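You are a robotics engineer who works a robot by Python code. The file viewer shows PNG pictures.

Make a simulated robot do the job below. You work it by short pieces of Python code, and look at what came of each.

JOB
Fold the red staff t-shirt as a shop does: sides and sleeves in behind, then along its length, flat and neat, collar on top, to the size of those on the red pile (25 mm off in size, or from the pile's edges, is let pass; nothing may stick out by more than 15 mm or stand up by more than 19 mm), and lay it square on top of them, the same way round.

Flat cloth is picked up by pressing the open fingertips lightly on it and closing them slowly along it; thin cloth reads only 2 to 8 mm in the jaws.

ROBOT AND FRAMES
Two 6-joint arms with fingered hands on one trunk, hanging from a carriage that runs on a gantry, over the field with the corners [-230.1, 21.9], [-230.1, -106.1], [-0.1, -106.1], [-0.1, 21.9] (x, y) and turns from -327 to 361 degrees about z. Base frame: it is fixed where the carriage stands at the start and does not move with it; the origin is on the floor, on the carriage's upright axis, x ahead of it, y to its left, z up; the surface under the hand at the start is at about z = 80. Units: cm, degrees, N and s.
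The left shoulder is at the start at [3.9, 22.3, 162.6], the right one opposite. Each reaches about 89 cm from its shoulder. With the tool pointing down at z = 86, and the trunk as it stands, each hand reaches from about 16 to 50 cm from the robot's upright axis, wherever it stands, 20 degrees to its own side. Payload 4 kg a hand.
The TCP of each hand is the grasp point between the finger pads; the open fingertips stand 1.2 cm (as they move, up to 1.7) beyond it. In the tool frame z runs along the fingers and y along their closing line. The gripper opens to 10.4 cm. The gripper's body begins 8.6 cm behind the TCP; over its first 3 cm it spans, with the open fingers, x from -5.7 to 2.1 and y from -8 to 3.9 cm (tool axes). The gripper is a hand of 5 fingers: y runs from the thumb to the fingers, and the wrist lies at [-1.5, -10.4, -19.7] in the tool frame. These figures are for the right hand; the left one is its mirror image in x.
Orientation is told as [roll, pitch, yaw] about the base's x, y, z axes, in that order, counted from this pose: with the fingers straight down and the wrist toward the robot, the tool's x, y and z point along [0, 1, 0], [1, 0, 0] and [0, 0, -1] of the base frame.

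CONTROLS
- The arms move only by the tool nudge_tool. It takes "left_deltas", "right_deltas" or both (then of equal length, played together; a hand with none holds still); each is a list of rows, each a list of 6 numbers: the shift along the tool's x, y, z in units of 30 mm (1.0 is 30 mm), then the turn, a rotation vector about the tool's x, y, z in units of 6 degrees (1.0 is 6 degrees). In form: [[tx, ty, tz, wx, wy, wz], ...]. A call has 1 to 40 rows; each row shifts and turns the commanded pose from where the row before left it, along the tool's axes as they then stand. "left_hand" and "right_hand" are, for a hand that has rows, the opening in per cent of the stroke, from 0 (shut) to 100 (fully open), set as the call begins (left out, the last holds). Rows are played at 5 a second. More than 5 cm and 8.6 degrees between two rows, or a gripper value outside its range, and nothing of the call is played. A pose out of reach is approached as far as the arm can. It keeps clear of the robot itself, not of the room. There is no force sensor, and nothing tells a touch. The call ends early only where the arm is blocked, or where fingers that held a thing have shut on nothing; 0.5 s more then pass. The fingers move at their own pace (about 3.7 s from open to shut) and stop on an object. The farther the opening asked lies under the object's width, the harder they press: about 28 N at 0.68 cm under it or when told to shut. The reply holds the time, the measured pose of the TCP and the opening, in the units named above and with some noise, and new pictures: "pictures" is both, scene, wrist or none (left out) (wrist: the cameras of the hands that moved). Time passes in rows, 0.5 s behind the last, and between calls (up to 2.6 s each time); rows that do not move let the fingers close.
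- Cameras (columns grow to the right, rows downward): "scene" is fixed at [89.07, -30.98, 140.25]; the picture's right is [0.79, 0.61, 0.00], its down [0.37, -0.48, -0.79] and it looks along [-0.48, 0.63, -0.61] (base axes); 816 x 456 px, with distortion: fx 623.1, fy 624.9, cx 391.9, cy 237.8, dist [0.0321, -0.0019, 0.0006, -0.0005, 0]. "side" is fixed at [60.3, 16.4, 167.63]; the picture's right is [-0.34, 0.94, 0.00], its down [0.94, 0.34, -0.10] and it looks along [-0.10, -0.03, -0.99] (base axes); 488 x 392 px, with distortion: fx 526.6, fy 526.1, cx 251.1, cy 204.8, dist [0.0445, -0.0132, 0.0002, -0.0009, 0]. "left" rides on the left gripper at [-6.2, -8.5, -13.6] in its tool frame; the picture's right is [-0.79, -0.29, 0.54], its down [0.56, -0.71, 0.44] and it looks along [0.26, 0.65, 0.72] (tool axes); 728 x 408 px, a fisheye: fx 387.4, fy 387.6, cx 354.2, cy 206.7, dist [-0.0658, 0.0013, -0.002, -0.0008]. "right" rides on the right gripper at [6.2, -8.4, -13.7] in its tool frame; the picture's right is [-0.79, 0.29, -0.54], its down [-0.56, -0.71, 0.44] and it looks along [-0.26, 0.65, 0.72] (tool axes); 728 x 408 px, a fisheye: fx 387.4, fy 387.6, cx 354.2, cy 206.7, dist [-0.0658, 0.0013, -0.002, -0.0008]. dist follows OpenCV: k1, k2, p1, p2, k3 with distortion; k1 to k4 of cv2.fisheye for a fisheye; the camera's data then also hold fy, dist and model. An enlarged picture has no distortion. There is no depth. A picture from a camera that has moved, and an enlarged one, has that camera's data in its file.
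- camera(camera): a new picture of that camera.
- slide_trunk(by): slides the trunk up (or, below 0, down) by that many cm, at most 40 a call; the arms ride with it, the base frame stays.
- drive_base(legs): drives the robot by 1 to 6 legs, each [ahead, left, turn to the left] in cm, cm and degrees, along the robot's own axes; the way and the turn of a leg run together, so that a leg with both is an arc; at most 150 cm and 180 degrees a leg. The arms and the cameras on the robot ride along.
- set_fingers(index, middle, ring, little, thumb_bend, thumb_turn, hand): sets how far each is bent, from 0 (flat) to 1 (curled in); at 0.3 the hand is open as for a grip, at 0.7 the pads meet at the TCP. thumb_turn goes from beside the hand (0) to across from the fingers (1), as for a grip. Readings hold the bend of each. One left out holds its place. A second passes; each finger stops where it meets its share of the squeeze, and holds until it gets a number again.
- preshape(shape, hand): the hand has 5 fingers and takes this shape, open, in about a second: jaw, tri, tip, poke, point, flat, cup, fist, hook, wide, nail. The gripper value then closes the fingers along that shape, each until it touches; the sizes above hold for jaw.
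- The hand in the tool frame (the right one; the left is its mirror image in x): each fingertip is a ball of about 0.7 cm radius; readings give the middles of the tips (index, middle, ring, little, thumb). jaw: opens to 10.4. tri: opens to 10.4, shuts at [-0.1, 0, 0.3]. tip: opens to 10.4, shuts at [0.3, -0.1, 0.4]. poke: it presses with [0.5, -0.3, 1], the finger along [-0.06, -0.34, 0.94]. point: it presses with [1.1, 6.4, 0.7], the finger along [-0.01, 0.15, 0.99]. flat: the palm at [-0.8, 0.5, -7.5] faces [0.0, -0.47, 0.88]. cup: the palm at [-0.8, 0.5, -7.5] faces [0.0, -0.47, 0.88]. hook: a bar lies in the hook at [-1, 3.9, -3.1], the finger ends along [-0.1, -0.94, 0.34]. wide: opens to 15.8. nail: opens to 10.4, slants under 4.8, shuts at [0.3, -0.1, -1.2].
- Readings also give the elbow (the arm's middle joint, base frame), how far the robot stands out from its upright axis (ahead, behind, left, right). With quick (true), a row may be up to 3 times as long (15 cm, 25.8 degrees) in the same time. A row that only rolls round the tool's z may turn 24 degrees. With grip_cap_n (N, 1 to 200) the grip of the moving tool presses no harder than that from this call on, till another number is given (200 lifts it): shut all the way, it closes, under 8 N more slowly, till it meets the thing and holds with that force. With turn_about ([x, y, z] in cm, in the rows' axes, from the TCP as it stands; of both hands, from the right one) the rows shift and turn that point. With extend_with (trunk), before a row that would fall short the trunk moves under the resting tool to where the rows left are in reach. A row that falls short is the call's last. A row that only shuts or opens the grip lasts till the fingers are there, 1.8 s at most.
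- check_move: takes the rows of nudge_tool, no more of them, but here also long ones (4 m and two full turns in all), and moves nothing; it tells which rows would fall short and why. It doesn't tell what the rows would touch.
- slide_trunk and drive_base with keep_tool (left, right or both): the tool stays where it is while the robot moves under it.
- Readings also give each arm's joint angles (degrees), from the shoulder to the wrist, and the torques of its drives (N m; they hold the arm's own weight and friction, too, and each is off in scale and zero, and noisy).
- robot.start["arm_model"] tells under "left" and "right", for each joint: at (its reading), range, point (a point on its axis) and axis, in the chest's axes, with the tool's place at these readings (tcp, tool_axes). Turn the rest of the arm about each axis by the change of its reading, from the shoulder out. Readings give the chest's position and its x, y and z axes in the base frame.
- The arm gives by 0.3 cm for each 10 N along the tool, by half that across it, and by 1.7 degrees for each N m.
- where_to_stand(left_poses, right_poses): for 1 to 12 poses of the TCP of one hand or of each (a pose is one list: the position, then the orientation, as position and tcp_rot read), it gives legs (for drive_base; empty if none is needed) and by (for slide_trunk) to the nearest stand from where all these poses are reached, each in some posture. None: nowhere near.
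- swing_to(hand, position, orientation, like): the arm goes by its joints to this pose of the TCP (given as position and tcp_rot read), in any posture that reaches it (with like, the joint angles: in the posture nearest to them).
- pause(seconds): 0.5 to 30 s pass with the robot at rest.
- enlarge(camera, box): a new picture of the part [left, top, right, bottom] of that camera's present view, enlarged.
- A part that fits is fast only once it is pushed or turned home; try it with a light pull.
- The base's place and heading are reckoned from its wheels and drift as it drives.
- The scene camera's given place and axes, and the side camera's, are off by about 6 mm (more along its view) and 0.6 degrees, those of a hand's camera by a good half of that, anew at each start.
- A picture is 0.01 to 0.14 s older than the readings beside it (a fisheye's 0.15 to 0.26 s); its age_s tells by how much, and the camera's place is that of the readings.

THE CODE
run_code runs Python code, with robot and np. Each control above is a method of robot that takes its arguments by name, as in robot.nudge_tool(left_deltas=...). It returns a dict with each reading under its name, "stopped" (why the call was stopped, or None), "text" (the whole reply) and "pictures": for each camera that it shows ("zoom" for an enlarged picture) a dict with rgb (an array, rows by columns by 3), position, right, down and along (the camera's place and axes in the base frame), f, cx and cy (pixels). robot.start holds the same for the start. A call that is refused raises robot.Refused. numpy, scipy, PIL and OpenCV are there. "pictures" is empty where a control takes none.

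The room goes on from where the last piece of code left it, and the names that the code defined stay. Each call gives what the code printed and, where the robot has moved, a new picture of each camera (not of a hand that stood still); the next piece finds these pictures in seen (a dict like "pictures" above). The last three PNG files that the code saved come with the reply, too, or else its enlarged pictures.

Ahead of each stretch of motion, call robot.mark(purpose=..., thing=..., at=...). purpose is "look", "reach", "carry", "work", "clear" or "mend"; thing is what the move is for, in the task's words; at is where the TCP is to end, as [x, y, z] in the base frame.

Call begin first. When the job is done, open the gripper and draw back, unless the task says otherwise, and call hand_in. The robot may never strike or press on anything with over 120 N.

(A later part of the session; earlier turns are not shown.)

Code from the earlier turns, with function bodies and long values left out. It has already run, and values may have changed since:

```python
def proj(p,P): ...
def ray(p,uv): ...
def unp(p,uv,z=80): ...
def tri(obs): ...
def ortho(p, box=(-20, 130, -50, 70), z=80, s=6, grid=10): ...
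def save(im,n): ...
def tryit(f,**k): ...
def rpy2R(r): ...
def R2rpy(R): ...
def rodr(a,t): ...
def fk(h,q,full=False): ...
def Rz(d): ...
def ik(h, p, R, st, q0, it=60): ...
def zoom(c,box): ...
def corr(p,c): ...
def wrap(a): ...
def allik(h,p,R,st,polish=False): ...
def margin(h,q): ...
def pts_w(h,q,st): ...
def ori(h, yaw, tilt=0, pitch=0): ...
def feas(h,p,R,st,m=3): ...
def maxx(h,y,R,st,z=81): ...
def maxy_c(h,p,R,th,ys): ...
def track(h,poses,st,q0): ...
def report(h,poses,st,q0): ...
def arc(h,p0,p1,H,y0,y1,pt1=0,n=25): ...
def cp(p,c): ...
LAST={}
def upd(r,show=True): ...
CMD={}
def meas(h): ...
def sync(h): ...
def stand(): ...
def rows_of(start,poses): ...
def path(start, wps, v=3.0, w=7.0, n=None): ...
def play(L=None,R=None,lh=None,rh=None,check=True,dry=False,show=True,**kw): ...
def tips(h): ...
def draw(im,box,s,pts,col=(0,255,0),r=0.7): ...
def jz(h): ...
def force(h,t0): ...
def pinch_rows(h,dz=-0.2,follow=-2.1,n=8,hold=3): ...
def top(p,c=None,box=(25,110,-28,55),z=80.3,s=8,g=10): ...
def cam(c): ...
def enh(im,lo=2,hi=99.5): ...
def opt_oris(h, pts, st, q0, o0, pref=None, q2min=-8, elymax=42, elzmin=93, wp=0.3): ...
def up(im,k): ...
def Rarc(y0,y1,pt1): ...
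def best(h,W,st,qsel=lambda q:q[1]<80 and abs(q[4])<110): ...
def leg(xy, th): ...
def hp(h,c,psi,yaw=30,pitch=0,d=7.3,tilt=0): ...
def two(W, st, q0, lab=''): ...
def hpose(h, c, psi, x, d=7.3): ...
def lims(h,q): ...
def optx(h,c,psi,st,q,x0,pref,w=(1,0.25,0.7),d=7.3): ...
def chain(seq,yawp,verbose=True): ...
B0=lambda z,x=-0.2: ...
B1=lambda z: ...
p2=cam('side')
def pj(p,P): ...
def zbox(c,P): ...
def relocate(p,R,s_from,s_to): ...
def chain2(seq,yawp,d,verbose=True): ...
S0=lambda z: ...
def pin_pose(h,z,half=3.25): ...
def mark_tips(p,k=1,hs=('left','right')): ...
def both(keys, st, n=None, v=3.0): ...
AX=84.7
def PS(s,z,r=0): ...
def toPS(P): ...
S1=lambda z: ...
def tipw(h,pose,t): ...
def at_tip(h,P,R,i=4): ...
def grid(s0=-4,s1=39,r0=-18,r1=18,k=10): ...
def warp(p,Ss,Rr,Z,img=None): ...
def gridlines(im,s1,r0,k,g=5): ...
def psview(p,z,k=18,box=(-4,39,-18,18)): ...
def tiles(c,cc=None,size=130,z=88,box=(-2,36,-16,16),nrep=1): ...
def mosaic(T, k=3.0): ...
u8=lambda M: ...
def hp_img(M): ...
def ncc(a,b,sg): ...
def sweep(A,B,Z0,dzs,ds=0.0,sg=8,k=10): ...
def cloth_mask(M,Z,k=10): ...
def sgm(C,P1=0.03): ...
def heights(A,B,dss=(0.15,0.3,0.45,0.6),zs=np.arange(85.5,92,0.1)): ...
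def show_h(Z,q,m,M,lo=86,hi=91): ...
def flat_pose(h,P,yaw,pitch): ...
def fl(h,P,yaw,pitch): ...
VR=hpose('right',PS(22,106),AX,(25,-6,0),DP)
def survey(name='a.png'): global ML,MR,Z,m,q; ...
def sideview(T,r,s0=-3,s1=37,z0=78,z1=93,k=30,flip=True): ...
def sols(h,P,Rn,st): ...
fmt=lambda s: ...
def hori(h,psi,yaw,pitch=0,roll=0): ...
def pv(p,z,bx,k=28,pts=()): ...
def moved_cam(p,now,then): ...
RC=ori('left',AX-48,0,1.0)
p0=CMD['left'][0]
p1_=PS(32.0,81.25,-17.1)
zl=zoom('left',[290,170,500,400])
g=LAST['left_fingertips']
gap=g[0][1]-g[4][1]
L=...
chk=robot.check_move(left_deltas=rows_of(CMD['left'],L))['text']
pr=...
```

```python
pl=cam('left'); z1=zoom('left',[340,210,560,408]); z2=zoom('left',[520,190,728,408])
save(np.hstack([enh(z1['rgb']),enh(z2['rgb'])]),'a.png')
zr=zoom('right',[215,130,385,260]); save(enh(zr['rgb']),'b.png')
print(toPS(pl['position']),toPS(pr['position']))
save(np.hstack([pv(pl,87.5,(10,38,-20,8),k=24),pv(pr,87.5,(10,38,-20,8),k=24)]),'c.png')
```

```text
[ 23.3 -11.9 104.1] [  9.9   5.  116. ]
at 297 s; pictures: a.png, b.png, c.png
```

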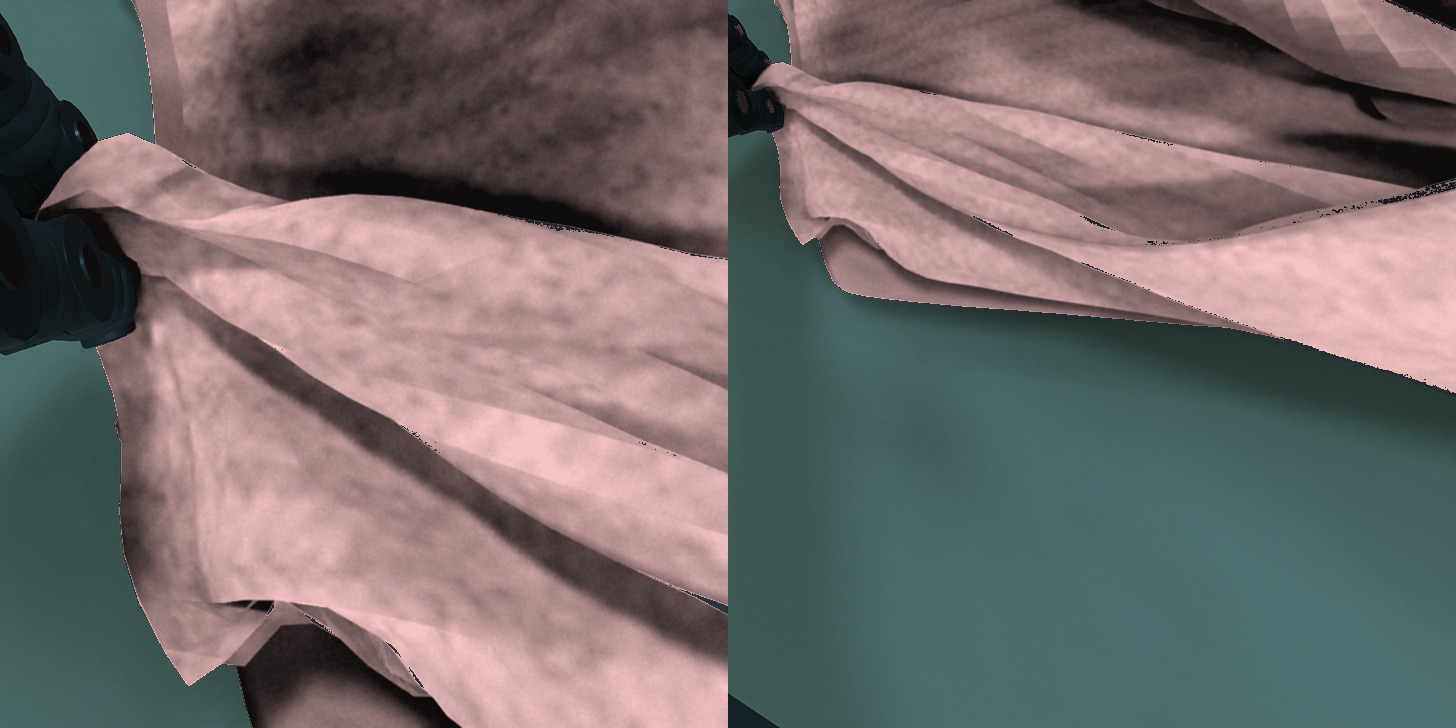

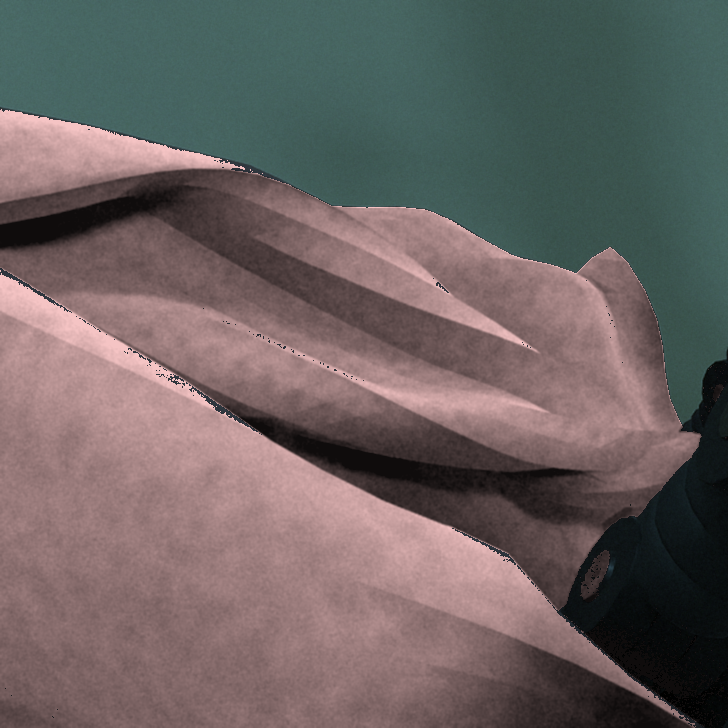

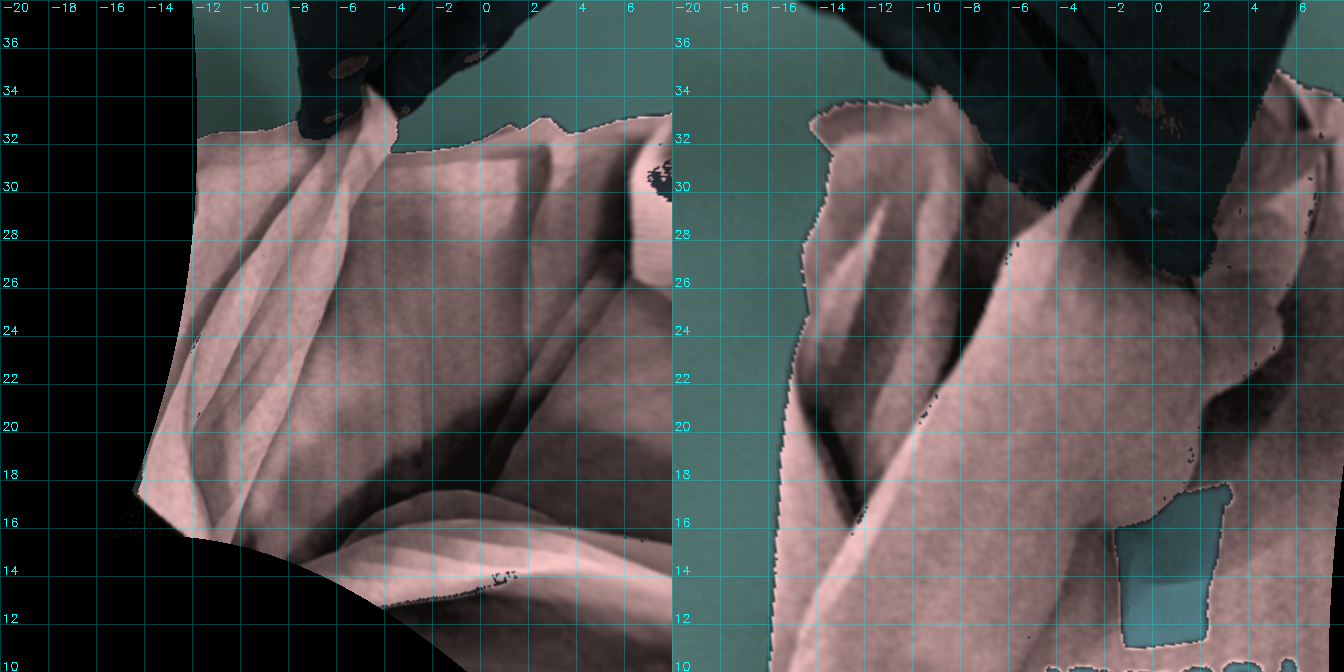

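```python
L=path(CMD['left'],[(PS(33.0,88.2,-2.6),ori('left',AX-70,0,0))],n=6)
chk=robot.check_move(left_deltas=rows_of(CMD['left'],L))['text']; print(len(L),chk[:100])
if chk.startswith('every row'):
    r=play(L=L); print(LAST['left_fingertips'])
    pl=cam('left'); pr=cam('right'); zr=zoom('right',[150,100,400,290]); z2=zoom('left',[520,190,728,408])
    save(np.hstack([enh(zr['rgb']),enh(z2['rgb'])]),'a.png')
```

```text
6 every row is in reach
left fingertips at the last pose, as now bent (base frame): [[15.0, 21.3, 87.9
left 6 {'err': 0.02, 'marg': 11.4, 'jump': 3.3, 'elz': 112.0, 'ely': -4.3, 'q0': [18.0, -3.0, 0.0, 68.0, -152.0, 64.0, 122.0], 'q1': [23.0, -6.0, 0.0, 56.0, -153.0, 58.0, 118.0]}
t 298.5 stopped None base [-4.43, -30.55, 67.2] chest [-4.7, -30.36, 143.59]
  left [14.58, 21.76, 88.22] [0.0, 0.1, 14.6] w 0.0 q [23.3, -5.7, 0.0, 55.8, -152.8, 57.8, 118.3] tq [15.03, -2.95, 0.23, 7.31, 1.34, -0.32, -0.04]
  right [17.78, 7.96, 101.99] [0.1, 2.0, 140.5] w 0.0 q [11.8, -2.6, 0.0, 99.2, -148.9, 98.4, 115.1] tq [10.36, 1.04, 1.88, 6.79, 1.33, -0.07, 0.24]
[[-0.59, 0.28, 0.45], [1.0, 0.38, 0.55], [2.5, 0.07, -0.02], [4.29, 0.06, -1.24], [0.15, -0.9, 0.47]]
at 298 s; pictures: scene, left, side, a.png
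```

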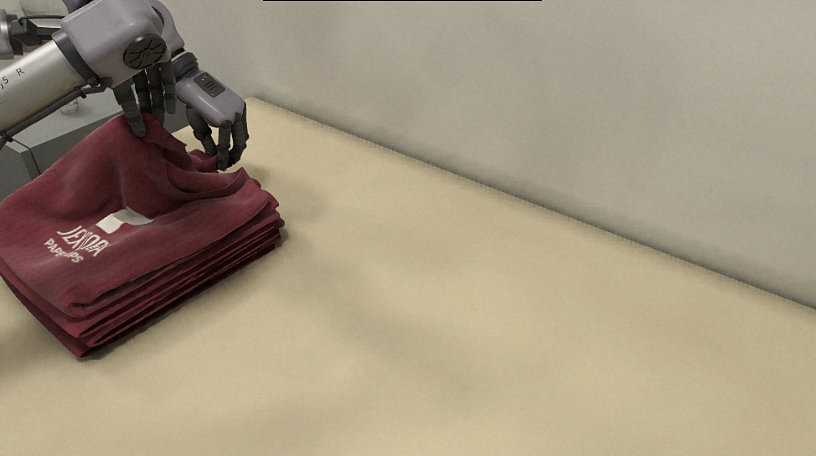

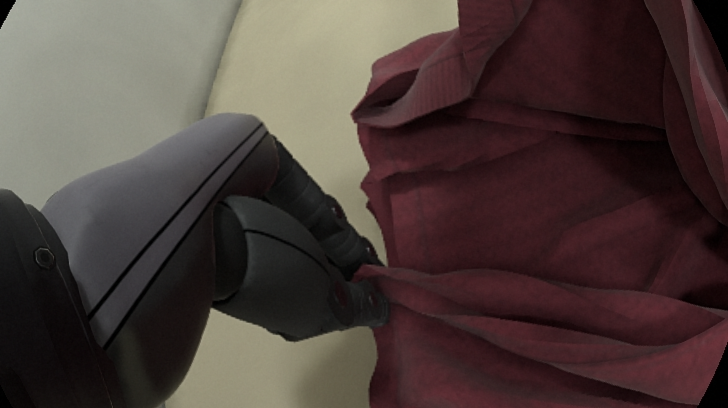

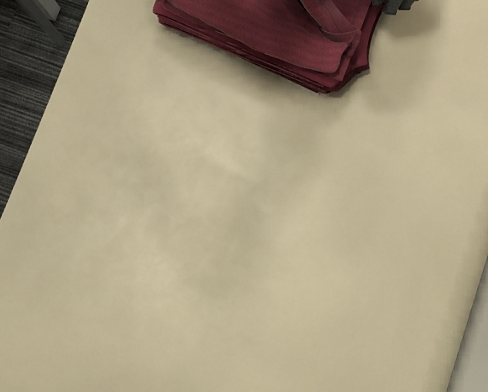

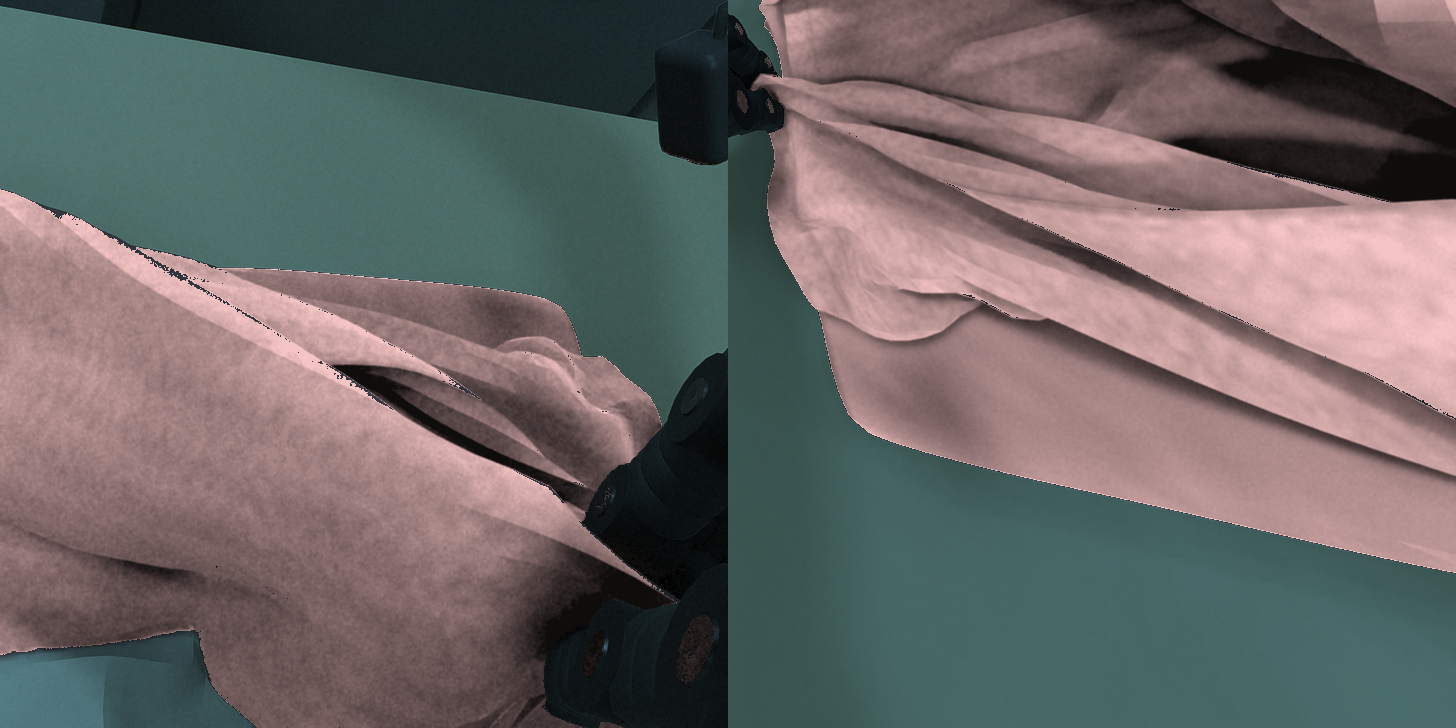

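```python
z3=zoom('left',[430,250,728,408]); print(toPS(pl['position']))
zr0=zoom('right',[30,90,330,260])
save(np.hstack([pv(z2,86,(0,38,-20,2),k=22),pv(zr,86,(0,38,-20,2),k=22),pv(zr0,86,(0,38,-20,2),k=22)]),'c.png')
```

```text
[ 24.3  -8.5 101.8]
at 298 s; pictures: c.png
```

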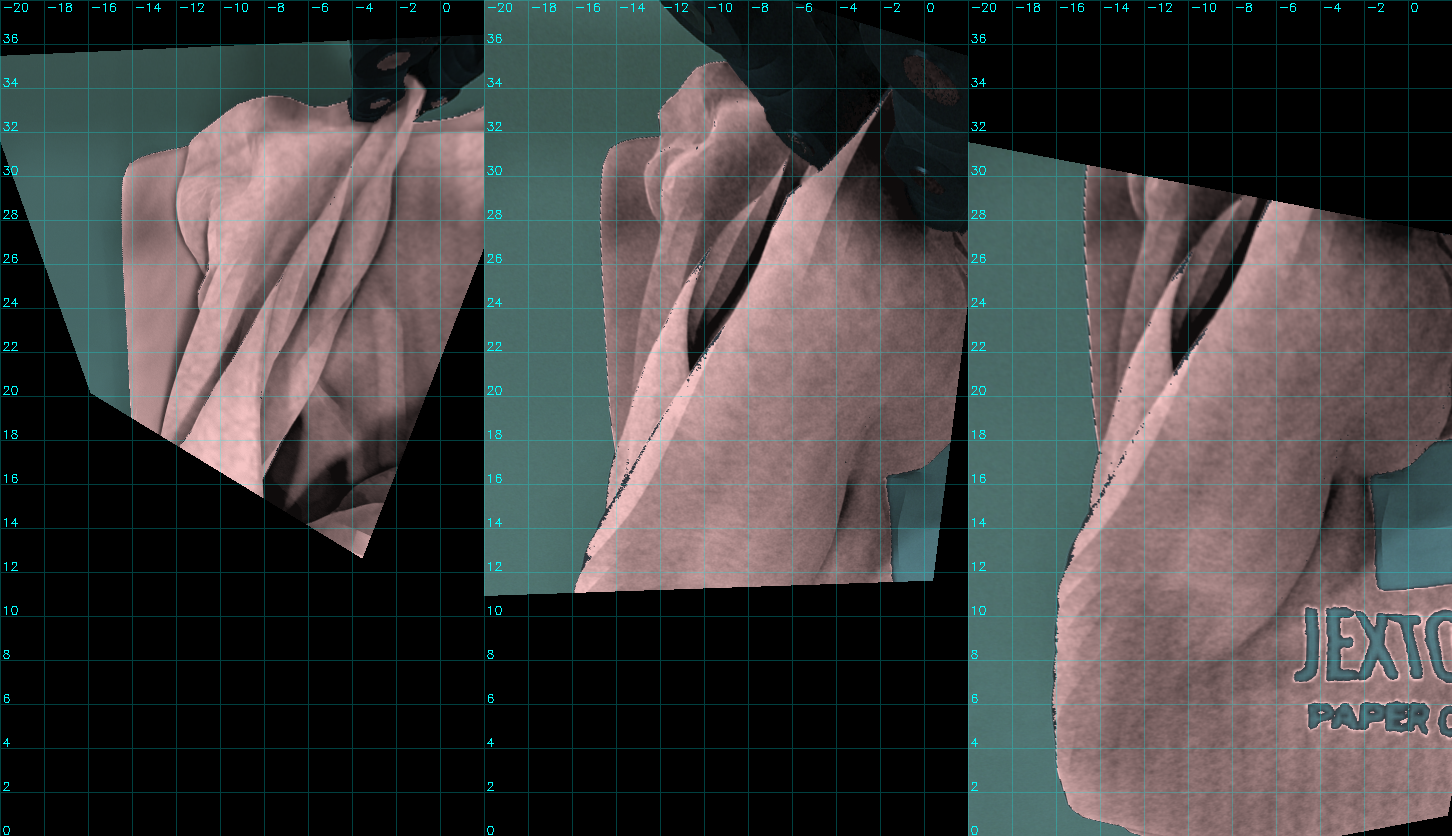

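```python
p0,R0_=CMD['left']; y=R0_[:,1].copy(); y[2]=0; y/=np.linalg.norm(y)
L=[(p0+y*0.9*min(1,(i+1)/4)+[0,0,-0.3*min(1,(i+1)/2)],R0_) for i in range(5)]
L+=path(L[-1],[(PS(35,91.5,-2),R0_),(PS(35,96,-10),ori('left',AX-62,0,3)),(PS(27,95,-22),ori('left',AX-55,0,4))],v=2.5)
chk=robot.check_move(left_deltas=rows_of(CMD['left'],L))['text']; print(len(L),chk[:100])
if chk.startswith('every row'):
    robot.mark(purpose='clear',thing="let go of the red t-shirt's hem corner",at=[float(v) for v in L[-1][0]])
    r=play(L=L,lh=25)
    pl=cam('left'); print(toPS(pl['position'])); z2=zoom('left',[420,30,728,340]); save(enh(z2['rgb']),'a.png')
```

```text
19 every row is in reach
left fingertips at the last pose, as now bent (base frame): [[-4.8, 17.3, 94.7
left 19 {'err': 0.01, 'marg': 10.2, 'jump': 6.4, 'elz': 110.6, 'ely': -2.7, 'q0': [24.0, -6.0, 0.0, 55.0, -153.0, 57.0, 118.0], 'q1': [-3.0, 20.0, 0.0, 100.0, -136.0, 62.0, 141.0]}
t 302.7 stopped None base [-4.43, -30.55, 67.2] chest [-4.71, -30.35, 143.59]
  left [-5.39, 17.61, 95.06] [-0.2, -4.0, 29.6] w 2.46 q [-3.4, 20.0, 0.0, 99.7, -135.2, 62.5, 140.9] tq [8.14, 4.37, 0.31, 6.75, 1.33, -0.55, -0.09]
  right [17.79, 7.97, 101.99] [0.1, 2.0, 140.5] w 0.0 q [11.8, -2.6, 0.0, 99.2, -148.9, 98.4, 115.1] tq [9.71, 0.19, 1.77, 7.19, 1.2, -0.09, 0.25]
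[ 16.5 -26.3 108. ]
at 303 s; pictures: scene, left, side, a.png
```

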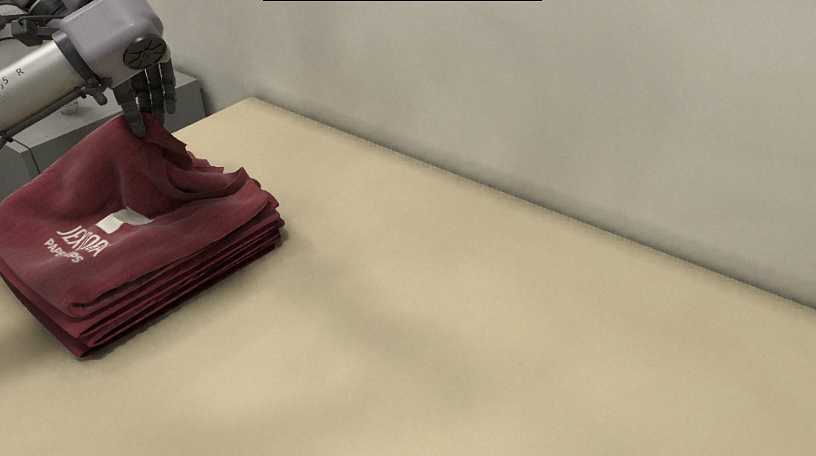

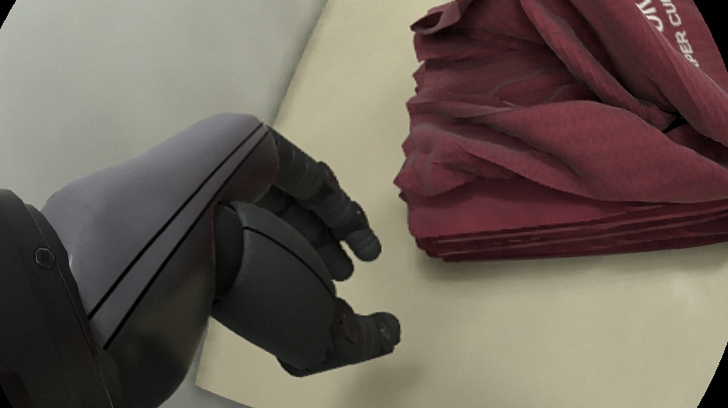

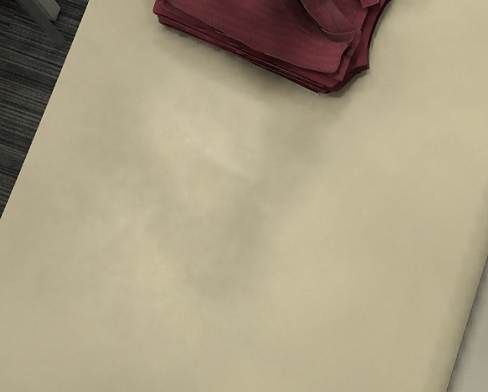

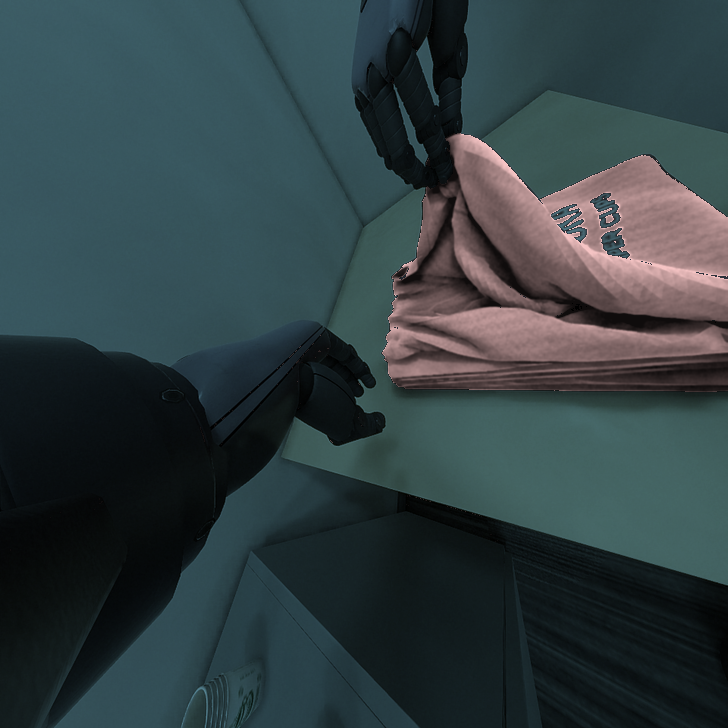

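```python
print(LAST['time'], toPS(CMD['left'][0]), toPS(CMD['right'][0]))
pl=cam('left'); z1=zoom('left',[385,40,585,260]); z2=zoom('left',[540,30,728,250])
save(np.hstack([enh(z1['rgb']),enh(z2['rgb'])]),'a.png')
save(np.hstack([pv(pl,85.4,(0,38,-20,8),k=22),pv(pl,87,(0,38,-20,8),k=22)]),'c.png')
```

```text
302.7 [ 27. -22.  95.] [ 19.5   1.9 102. ]
at 303 s; pictures: a.png, c.png
```

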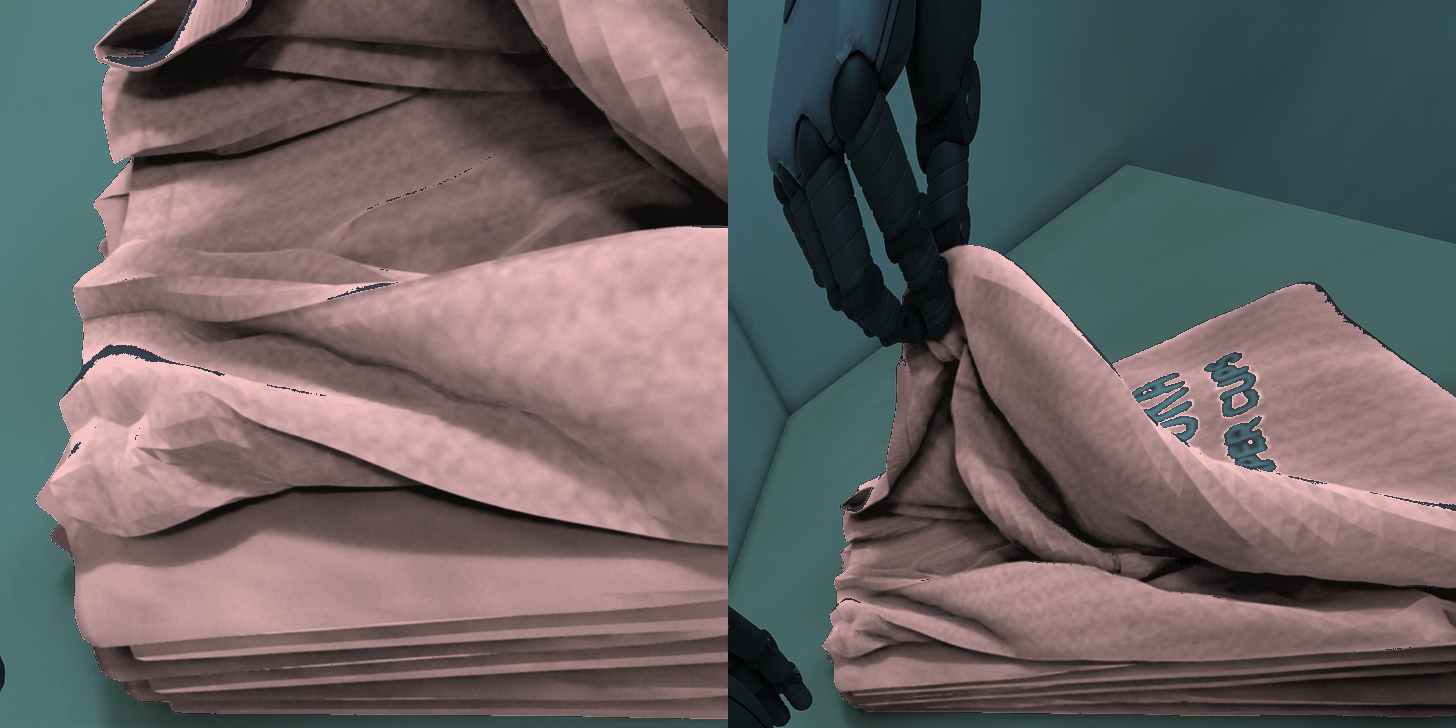

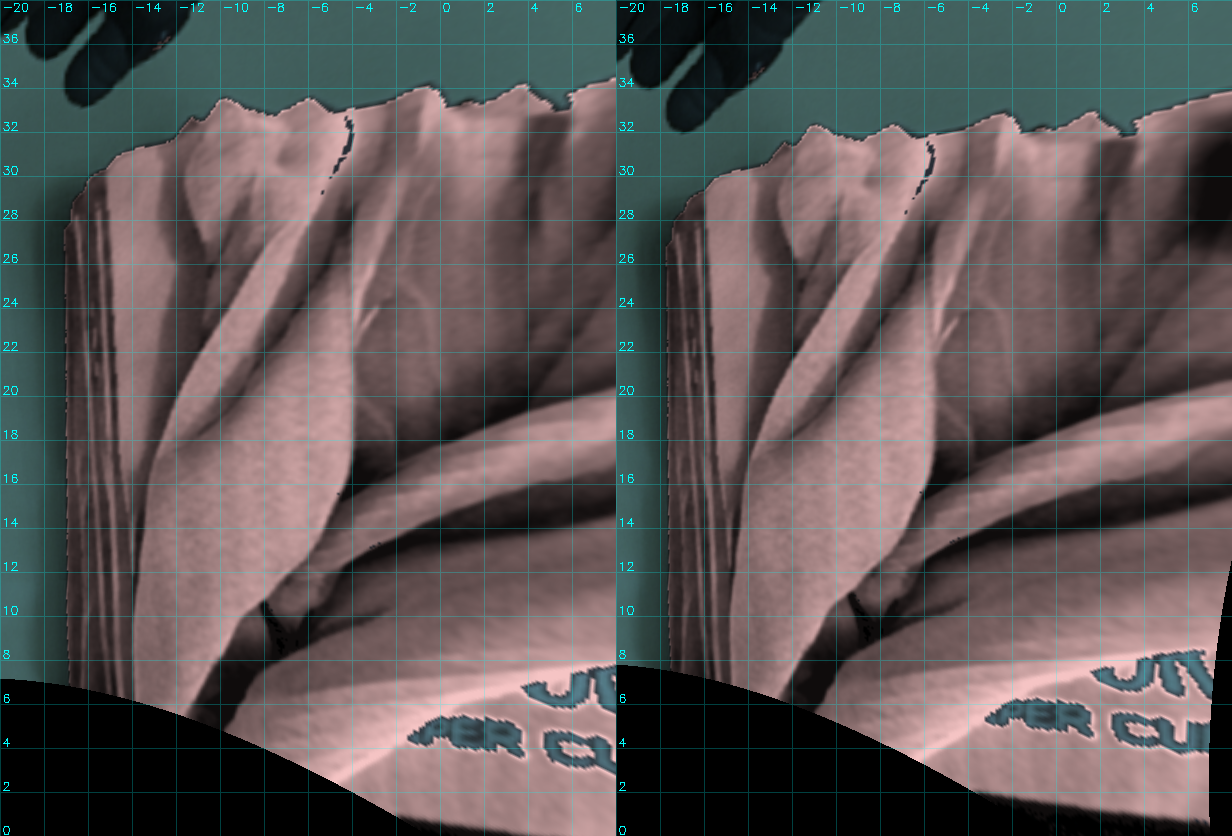

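```python
robot.mark(purpose='mend',thing="lay the red t-shirt's left shoulder back",at=[float(v) for v in PS(30.2,89.3,-11.5)])
lg=leg((-11.5,-27.5),79); r=upd(robot.drive_base(legs=[lg],keep_tool='right')); print(r['text'][:200] if r['stopped'] else '')
for h in CMD: sync(h); print(h,toPS(CMD[h][0]))
R=path(CMD['right'],[(PS(26,96.5,-1.5),ori('right',AX+66,0,0)),(PS(29.5,91.8,-6),ori('right',AX+76,0,-3)),(PS(30.1,89.6,-11.3),ori('right',AX+84,0,-8))],v=1.6)
chk=robot.check_move(right_deltas=rows_of(CMD['right'],R))['text']; print(len(R),chk[:100])
if chk.startswith('every row'):
    r=play(R=R); print(LAST['right_fingertips'])
    zc=zoom('scene',[0,110,310,370]); save(enh(zc['rgb']),'a.png')
    zl=zoom('left',[540,0,728,200]); save(enh(zl['rgb']),'b.png')
```

```text
t 305.2 stopped None base [-11.83, -26.81, 78.6] chest [-11.61, -27.28, 143.59]
  left [-21.77, 19.59, 95.05] [-0.2, -3.9, 41.1] w 2.46 q [-3.3, 19.9, 0.0, 99.7, -135.3, 62.6, 140.9] tq [8.28, 4.17, 0.33, 7.05, 1.21, -0.53, -0.04]
  right [18.13, 7.88, 102.03] [0.1, 2.1, 140.1] w 0.0 q [2.0, 29.8, 0.0, 105.0, -121.3, 83.5, 128.3] tq [7.98, 8.75, 1.82, 5.88, 1.25, -0.13, 0.22]

left [ 27.4 -38.6  95. ]
right [ 19.4   2.2 102. ]
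18 every row is in reach
right fingertips at the last pose, as now bent (base frame): [[5.2, 19.2, 89.1
right 18 {'err': 0.02, 'marg': 11.4, 'jump': 3.4, 'elz': 111.9, 'ely': -11.5, 'q0': [3.0, 29.0, 0.0, 104.0, -122.0, 84.0, 127.0], 'q1': [23.0, -2.0, 0.0, 62.0, -153.0, 85.0, 88.0]}
t 309.3 stopped None base [-11.84, -26.81, 78.6] chest [-11.61, -27.28, 143.59]
  left [-21.76, 19.59, 95.04] [-0.2, -3.9, 41.1] w 2.46 q [-3.3, 19.9, 0.0, 99.7, -135.3, 62.6, 140.9] tq [8.07, 4.86, 0.38, 6.76, 1.29, -0.59, -0.05]
  right [5.66, 19.7, 89.59] [0.2, 8.2, 168.8] w 0.0 q [23.2, -1.8, 0.0, 62.0, -152.8, 85.6, 88.4] tq [13.38, 0.37, 1.91, 7.23, 1.32, 0.26, 0.26]
[[0.56, 0.46, 0.36], [-0.96, 0.53, 0.48], [-2.58, -0.01, 0.14], [-4.33, 0.06, -1.31], [0.0, -1.27, 0.47]]
at 311 s; pictures: scene, right, left, side, a.png, b.png
```

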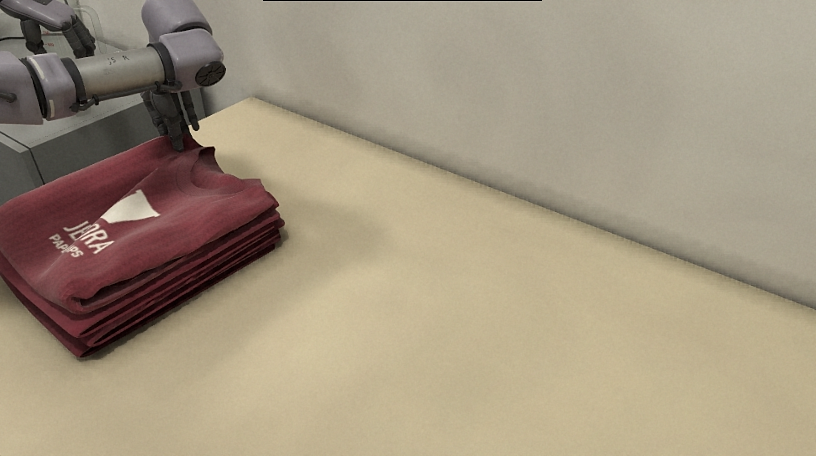

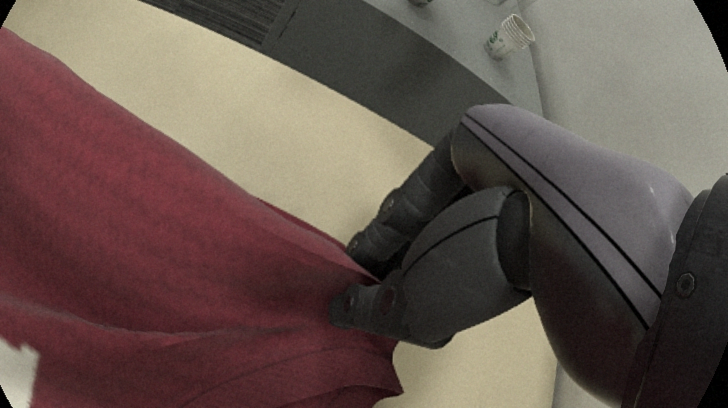

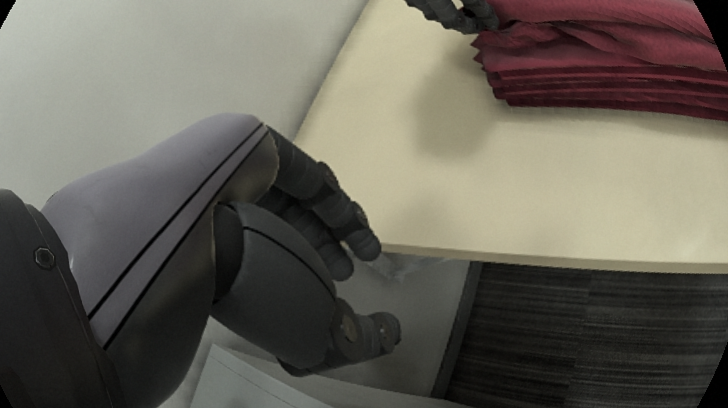

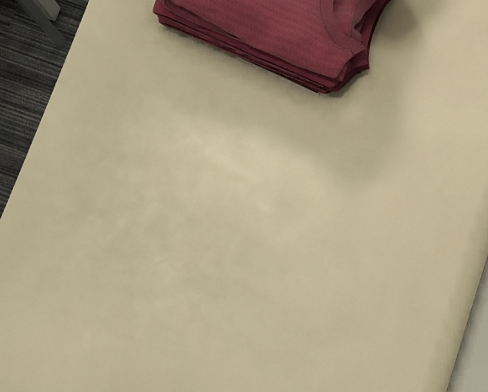

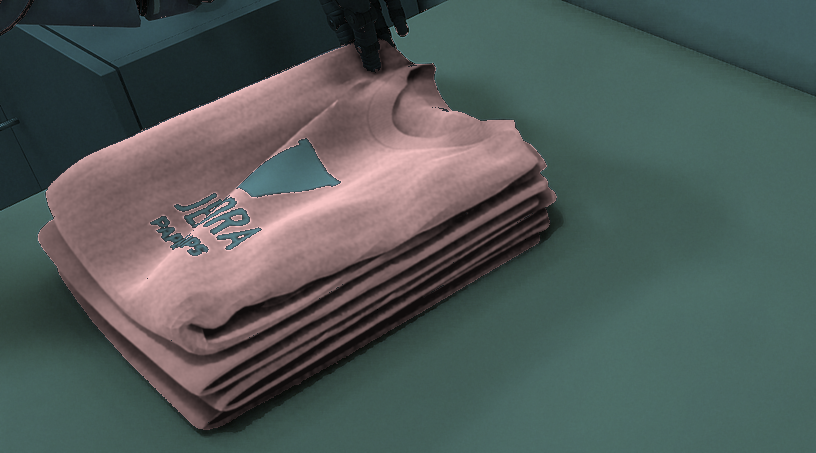

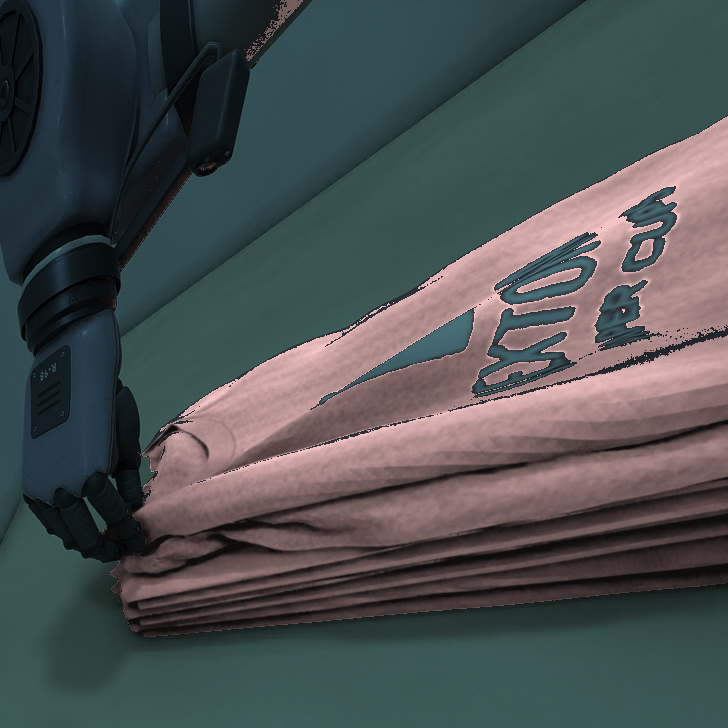

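```python
ZC=cp(zc,'scene'); zs=cp(zoom('side',[280,0,420,110]),'side'); zs0=cp(zoom('side',[140,0,300,110]),'side')
save(np.hstack([enh(zs0['rgb']),enh(zs['rgb'])]),'a.png')
save(np.hstack([pv(zs,85,(15,40,-2,18),k=24),pv(zs,87.5,(15,40,-2,18),k=24),pv(cp(p2,'side'),85,(15,40,-2,18),k=24)]),'b.png')
pr=cam('right'); X,e=tri([(ZC,(433,65)),(pr,(403,393))]); print('tip L',toPS(X),np.round(e,2))
for z in (84.8,): print('pile near corners',toPS(unp(ZC,(39,238),z)),toPS(unp(ZC,(202,392),z)))
```

```text
tip L [34.9 -7.6 88.1] [0.45 0.45]
pile near corners [ -0.8 -12.4  84.8] [ 0.1 13.8 84.8]
at 312 s; pictures: a.png, b.png
```

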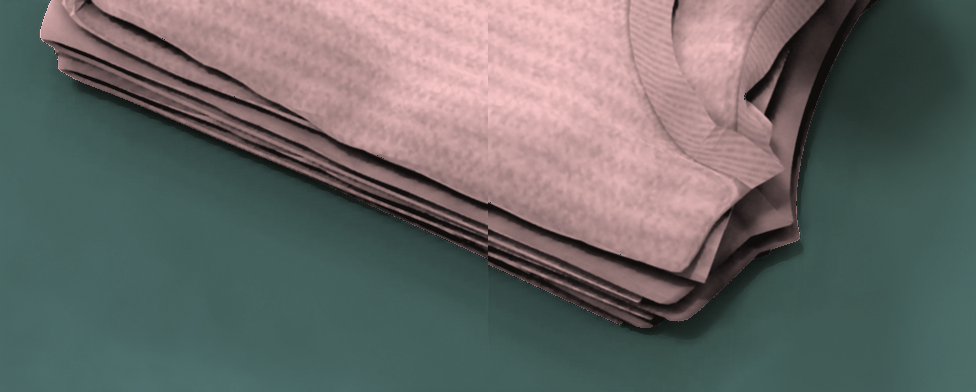

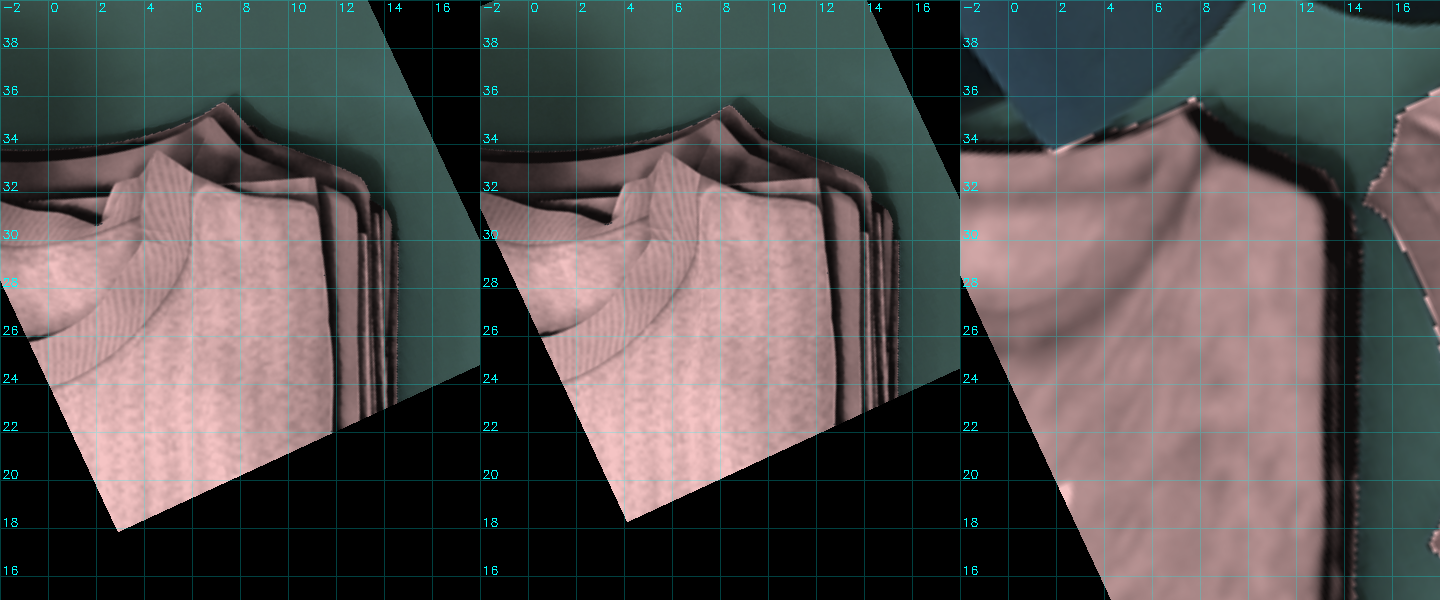

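```python
p0,R0_=CMD['right']; y=R0_[:,1].copy(); y[2]=0; y/=np.linalg.norm(y)
p1_=PS(29.7,89.1,-11.3)
R=[(p0+(p1_-p0)*min(1,(i+1)/2)+y*1.4*min(1,(i+1)/6),R0_) for i in range(7)]
R+=path(R[-1],[(PS(29.7,93,-13.2),R0_),(PS(26,103,-5),ori('right',AX+50,0,-5))],v=2.5)
chk=robot.check_move(right_deltas=rows_of(CMD['right'],R))['text']; print(len(R),chk[:100])
if chk.startswith('every row'):
    robot.mark(purpose='clear',thing="let go of the red t-shirt's left shoulder",at=[float(v) for v in R[-1][0]])
    r=play(R=R,rh=32)
    zc=zoom('scene',[0,110,310,370]); save(enh(zc['rgb']),'a.png')
    zl=zoom('left',[440,0,700,140]); save(enh(zl['rgb']),'b.png')
```

```text
17 every row is in reach
right fingertips at the last pose, as now bent (base frame): [[10.8, 14.9, 102
right 17 {'err': 0.01, 'marg': 9.2, 'jump': 6.7, 'elz': 111.1, 'ely': -11.6, 'q0': [23.0, -2.0, 0.0, 62.0, -153.0, 85.0, 88.0], 'q1': [13.0, 10.0, 0.0, 101.0, -143.0, 93.0, 132.0]}
t 316.2 stopped None base [-11.84, -26.81, 78.6] chest [-11.62, -27.28, 143.59]
  left [-21.79, 19.58, 95.04] [-0.2, -3.9, 41.1] w 2.46 q [-3.3, 19.9, 0.0, 99.7, -135.3, 62.6, 140.9] tq [7.86, 4.02, 0.28, 7.14, 1.16, -0.54, -0.04]
  right [11.5, 15.05, 103.03] [0.0, 5.1, 134.7] w 3.39 q [12.7, 10.5, 0.0, 101.7, -143.5, 93.5, 132.5] tq [10.55, 4.15, 1.78, 6.8, 1.17, -0.17, 0.25]
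at 316 s; pictures: scene, right, side, a.png, b.png
```

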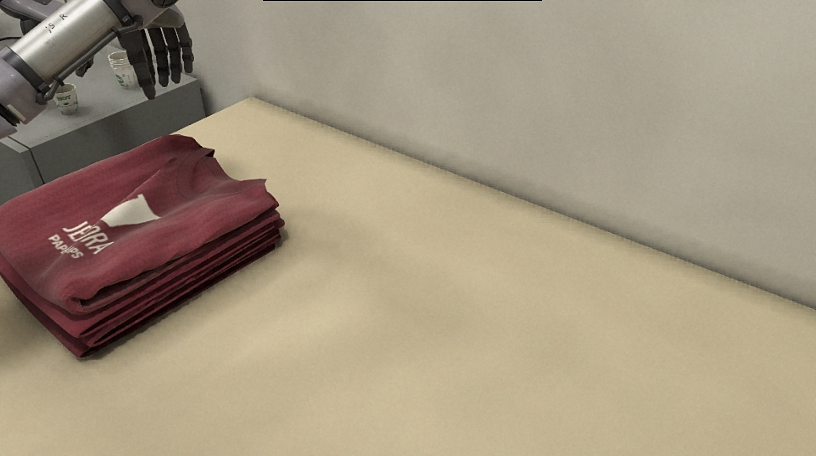

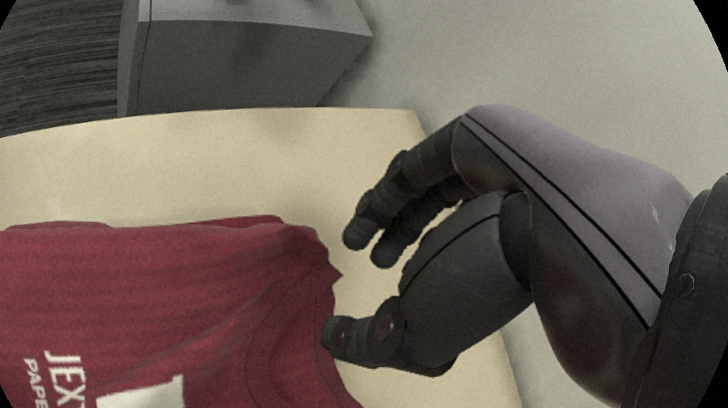

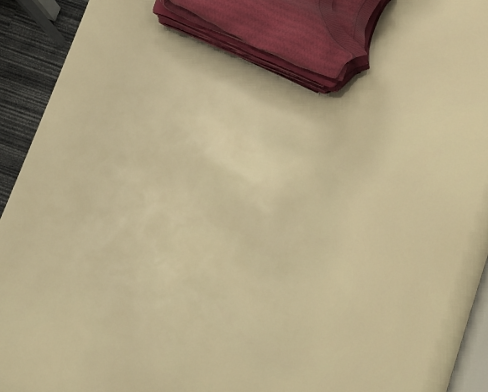

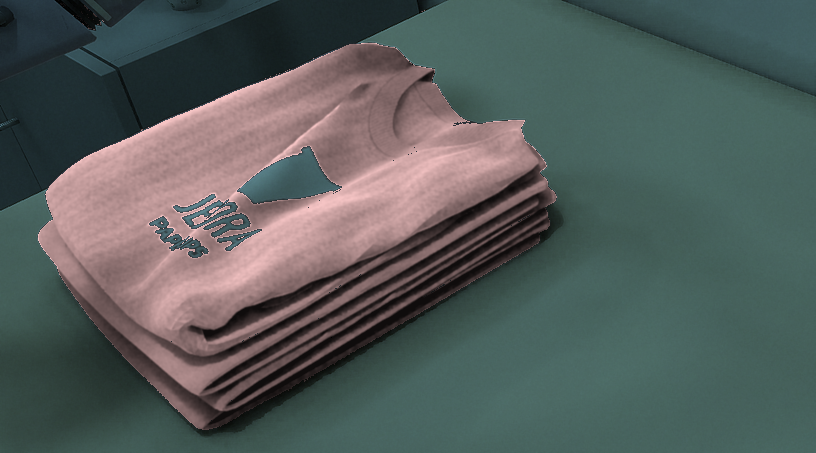

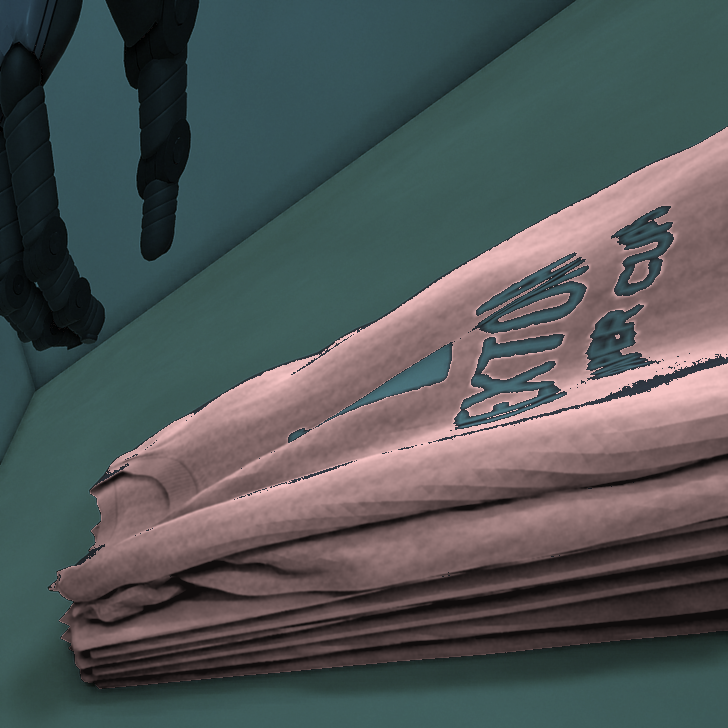

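```python
robot.mark(purpose='reach',thing="the folded red t-shirt, to pat it flat",at=[float(v) for v in VR[0]])
for h in('left','right'): r=upd(robot.preshape(shape='flat',hand=h),False)
lg=leg((-1.2,-35.5),73); r=upd(robot.drive_base(legs=[lg]))
for h in CMD: sync(h)
VL=hpose('left',PS(21,105),AX,(48,-8,3),11); VR=hpose('right',PS(21,105),AX,(28,-6,0),10)
L=path(CMD['left'],[VL],n=9); R=path(CMD['right'],[VR],n=9)
chk=robot.check_move(left_deltas=rows_of(CMD['left'],L),right_deltas=rows_of(CMD['right'],R))['text']; print(chk[:100])
if chk.startswith('every row'):
    r=play(L=L,R=R); survey()
```

```text
t 319.7 stopped None base [-0.89, -35.65, 72.9] chest [-0.79, -35.8, 143.59]
  left [-6.37, 11.85, 95.05] [-0.2, -3.9, 35.5] w 9.6 q [-3.3, 19.9, 0.0, 99.7, -135.3, 62.6, 140.9] tq [8.08, 4.05, 0.28, 6.9, 1.34, -0.63, -0.04]
  right [26.3, 4.11, 103.02] [0.0, 5.1, 129.2] w 0.0 q [12.7, 10.4, 0.0, 101.6, -143.6, 93.6, 132.4] tq [10.61, 4.4, 1.74, 6.83, 1.25, -0.26, 0.22]
every row is in reach
left fingertips at the last pose, as now bent (base frame): [[13.6, 15.5, 107.
left 9 {'err': 0.01, 'marg': 9.8, 'jump': 4.7, 'elz': 110.1, 'ely': -15.9, 'q0': [-3.0, 20.0, 0.0, 100.0, -136.0, 64.0, 142.0], 'q1': [11.0, 1.0, 0.0, 107.0, -154.0, 93.0, 154.0]}
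right 9 {'err': 0.01, 'marg': 11.6, 'jump': 2.2, 'elz': 111.3, 'ely': -26.5, 'q0': [13.0, 10.0, 0.0, 101.0, -144.0, 94.0, 133.0], 'q1': [18.0, 6.0, 0.0, 99.0, -152.0, 93.0, 148.0]}
t 321.8 stopped None base [-0.86, -35.67, 72.9] chest [-0.75, -35.81, 143.59]
  left [5.13, 10.71, 105.03] [-8.2, 3.2, 36.1] w 9.6 q [11.8, 0.6, 0.0, 106.6, -154.2, 93.4, 153.4] tq [11.84, -1.04, 0.31, 6.76, 1.31, -0.57, -0.07]
  right [26.02, 8.79, 105.0] [2.6, 5.3, 113.0] w 0.0 q [18.4, 6.2, 0.0, 98.8, -152.4, 92.6, 147.7] tq [11.97, 2.73, 1.78, 6.66, 1.1, -0.37, 0.17]
pct 5,25,50,75,95,99 [86.33 87.26 88.27 89.08 90.19 91.18] 640.16
at 322 s; pictures: scene, right, left, side, a.png
```

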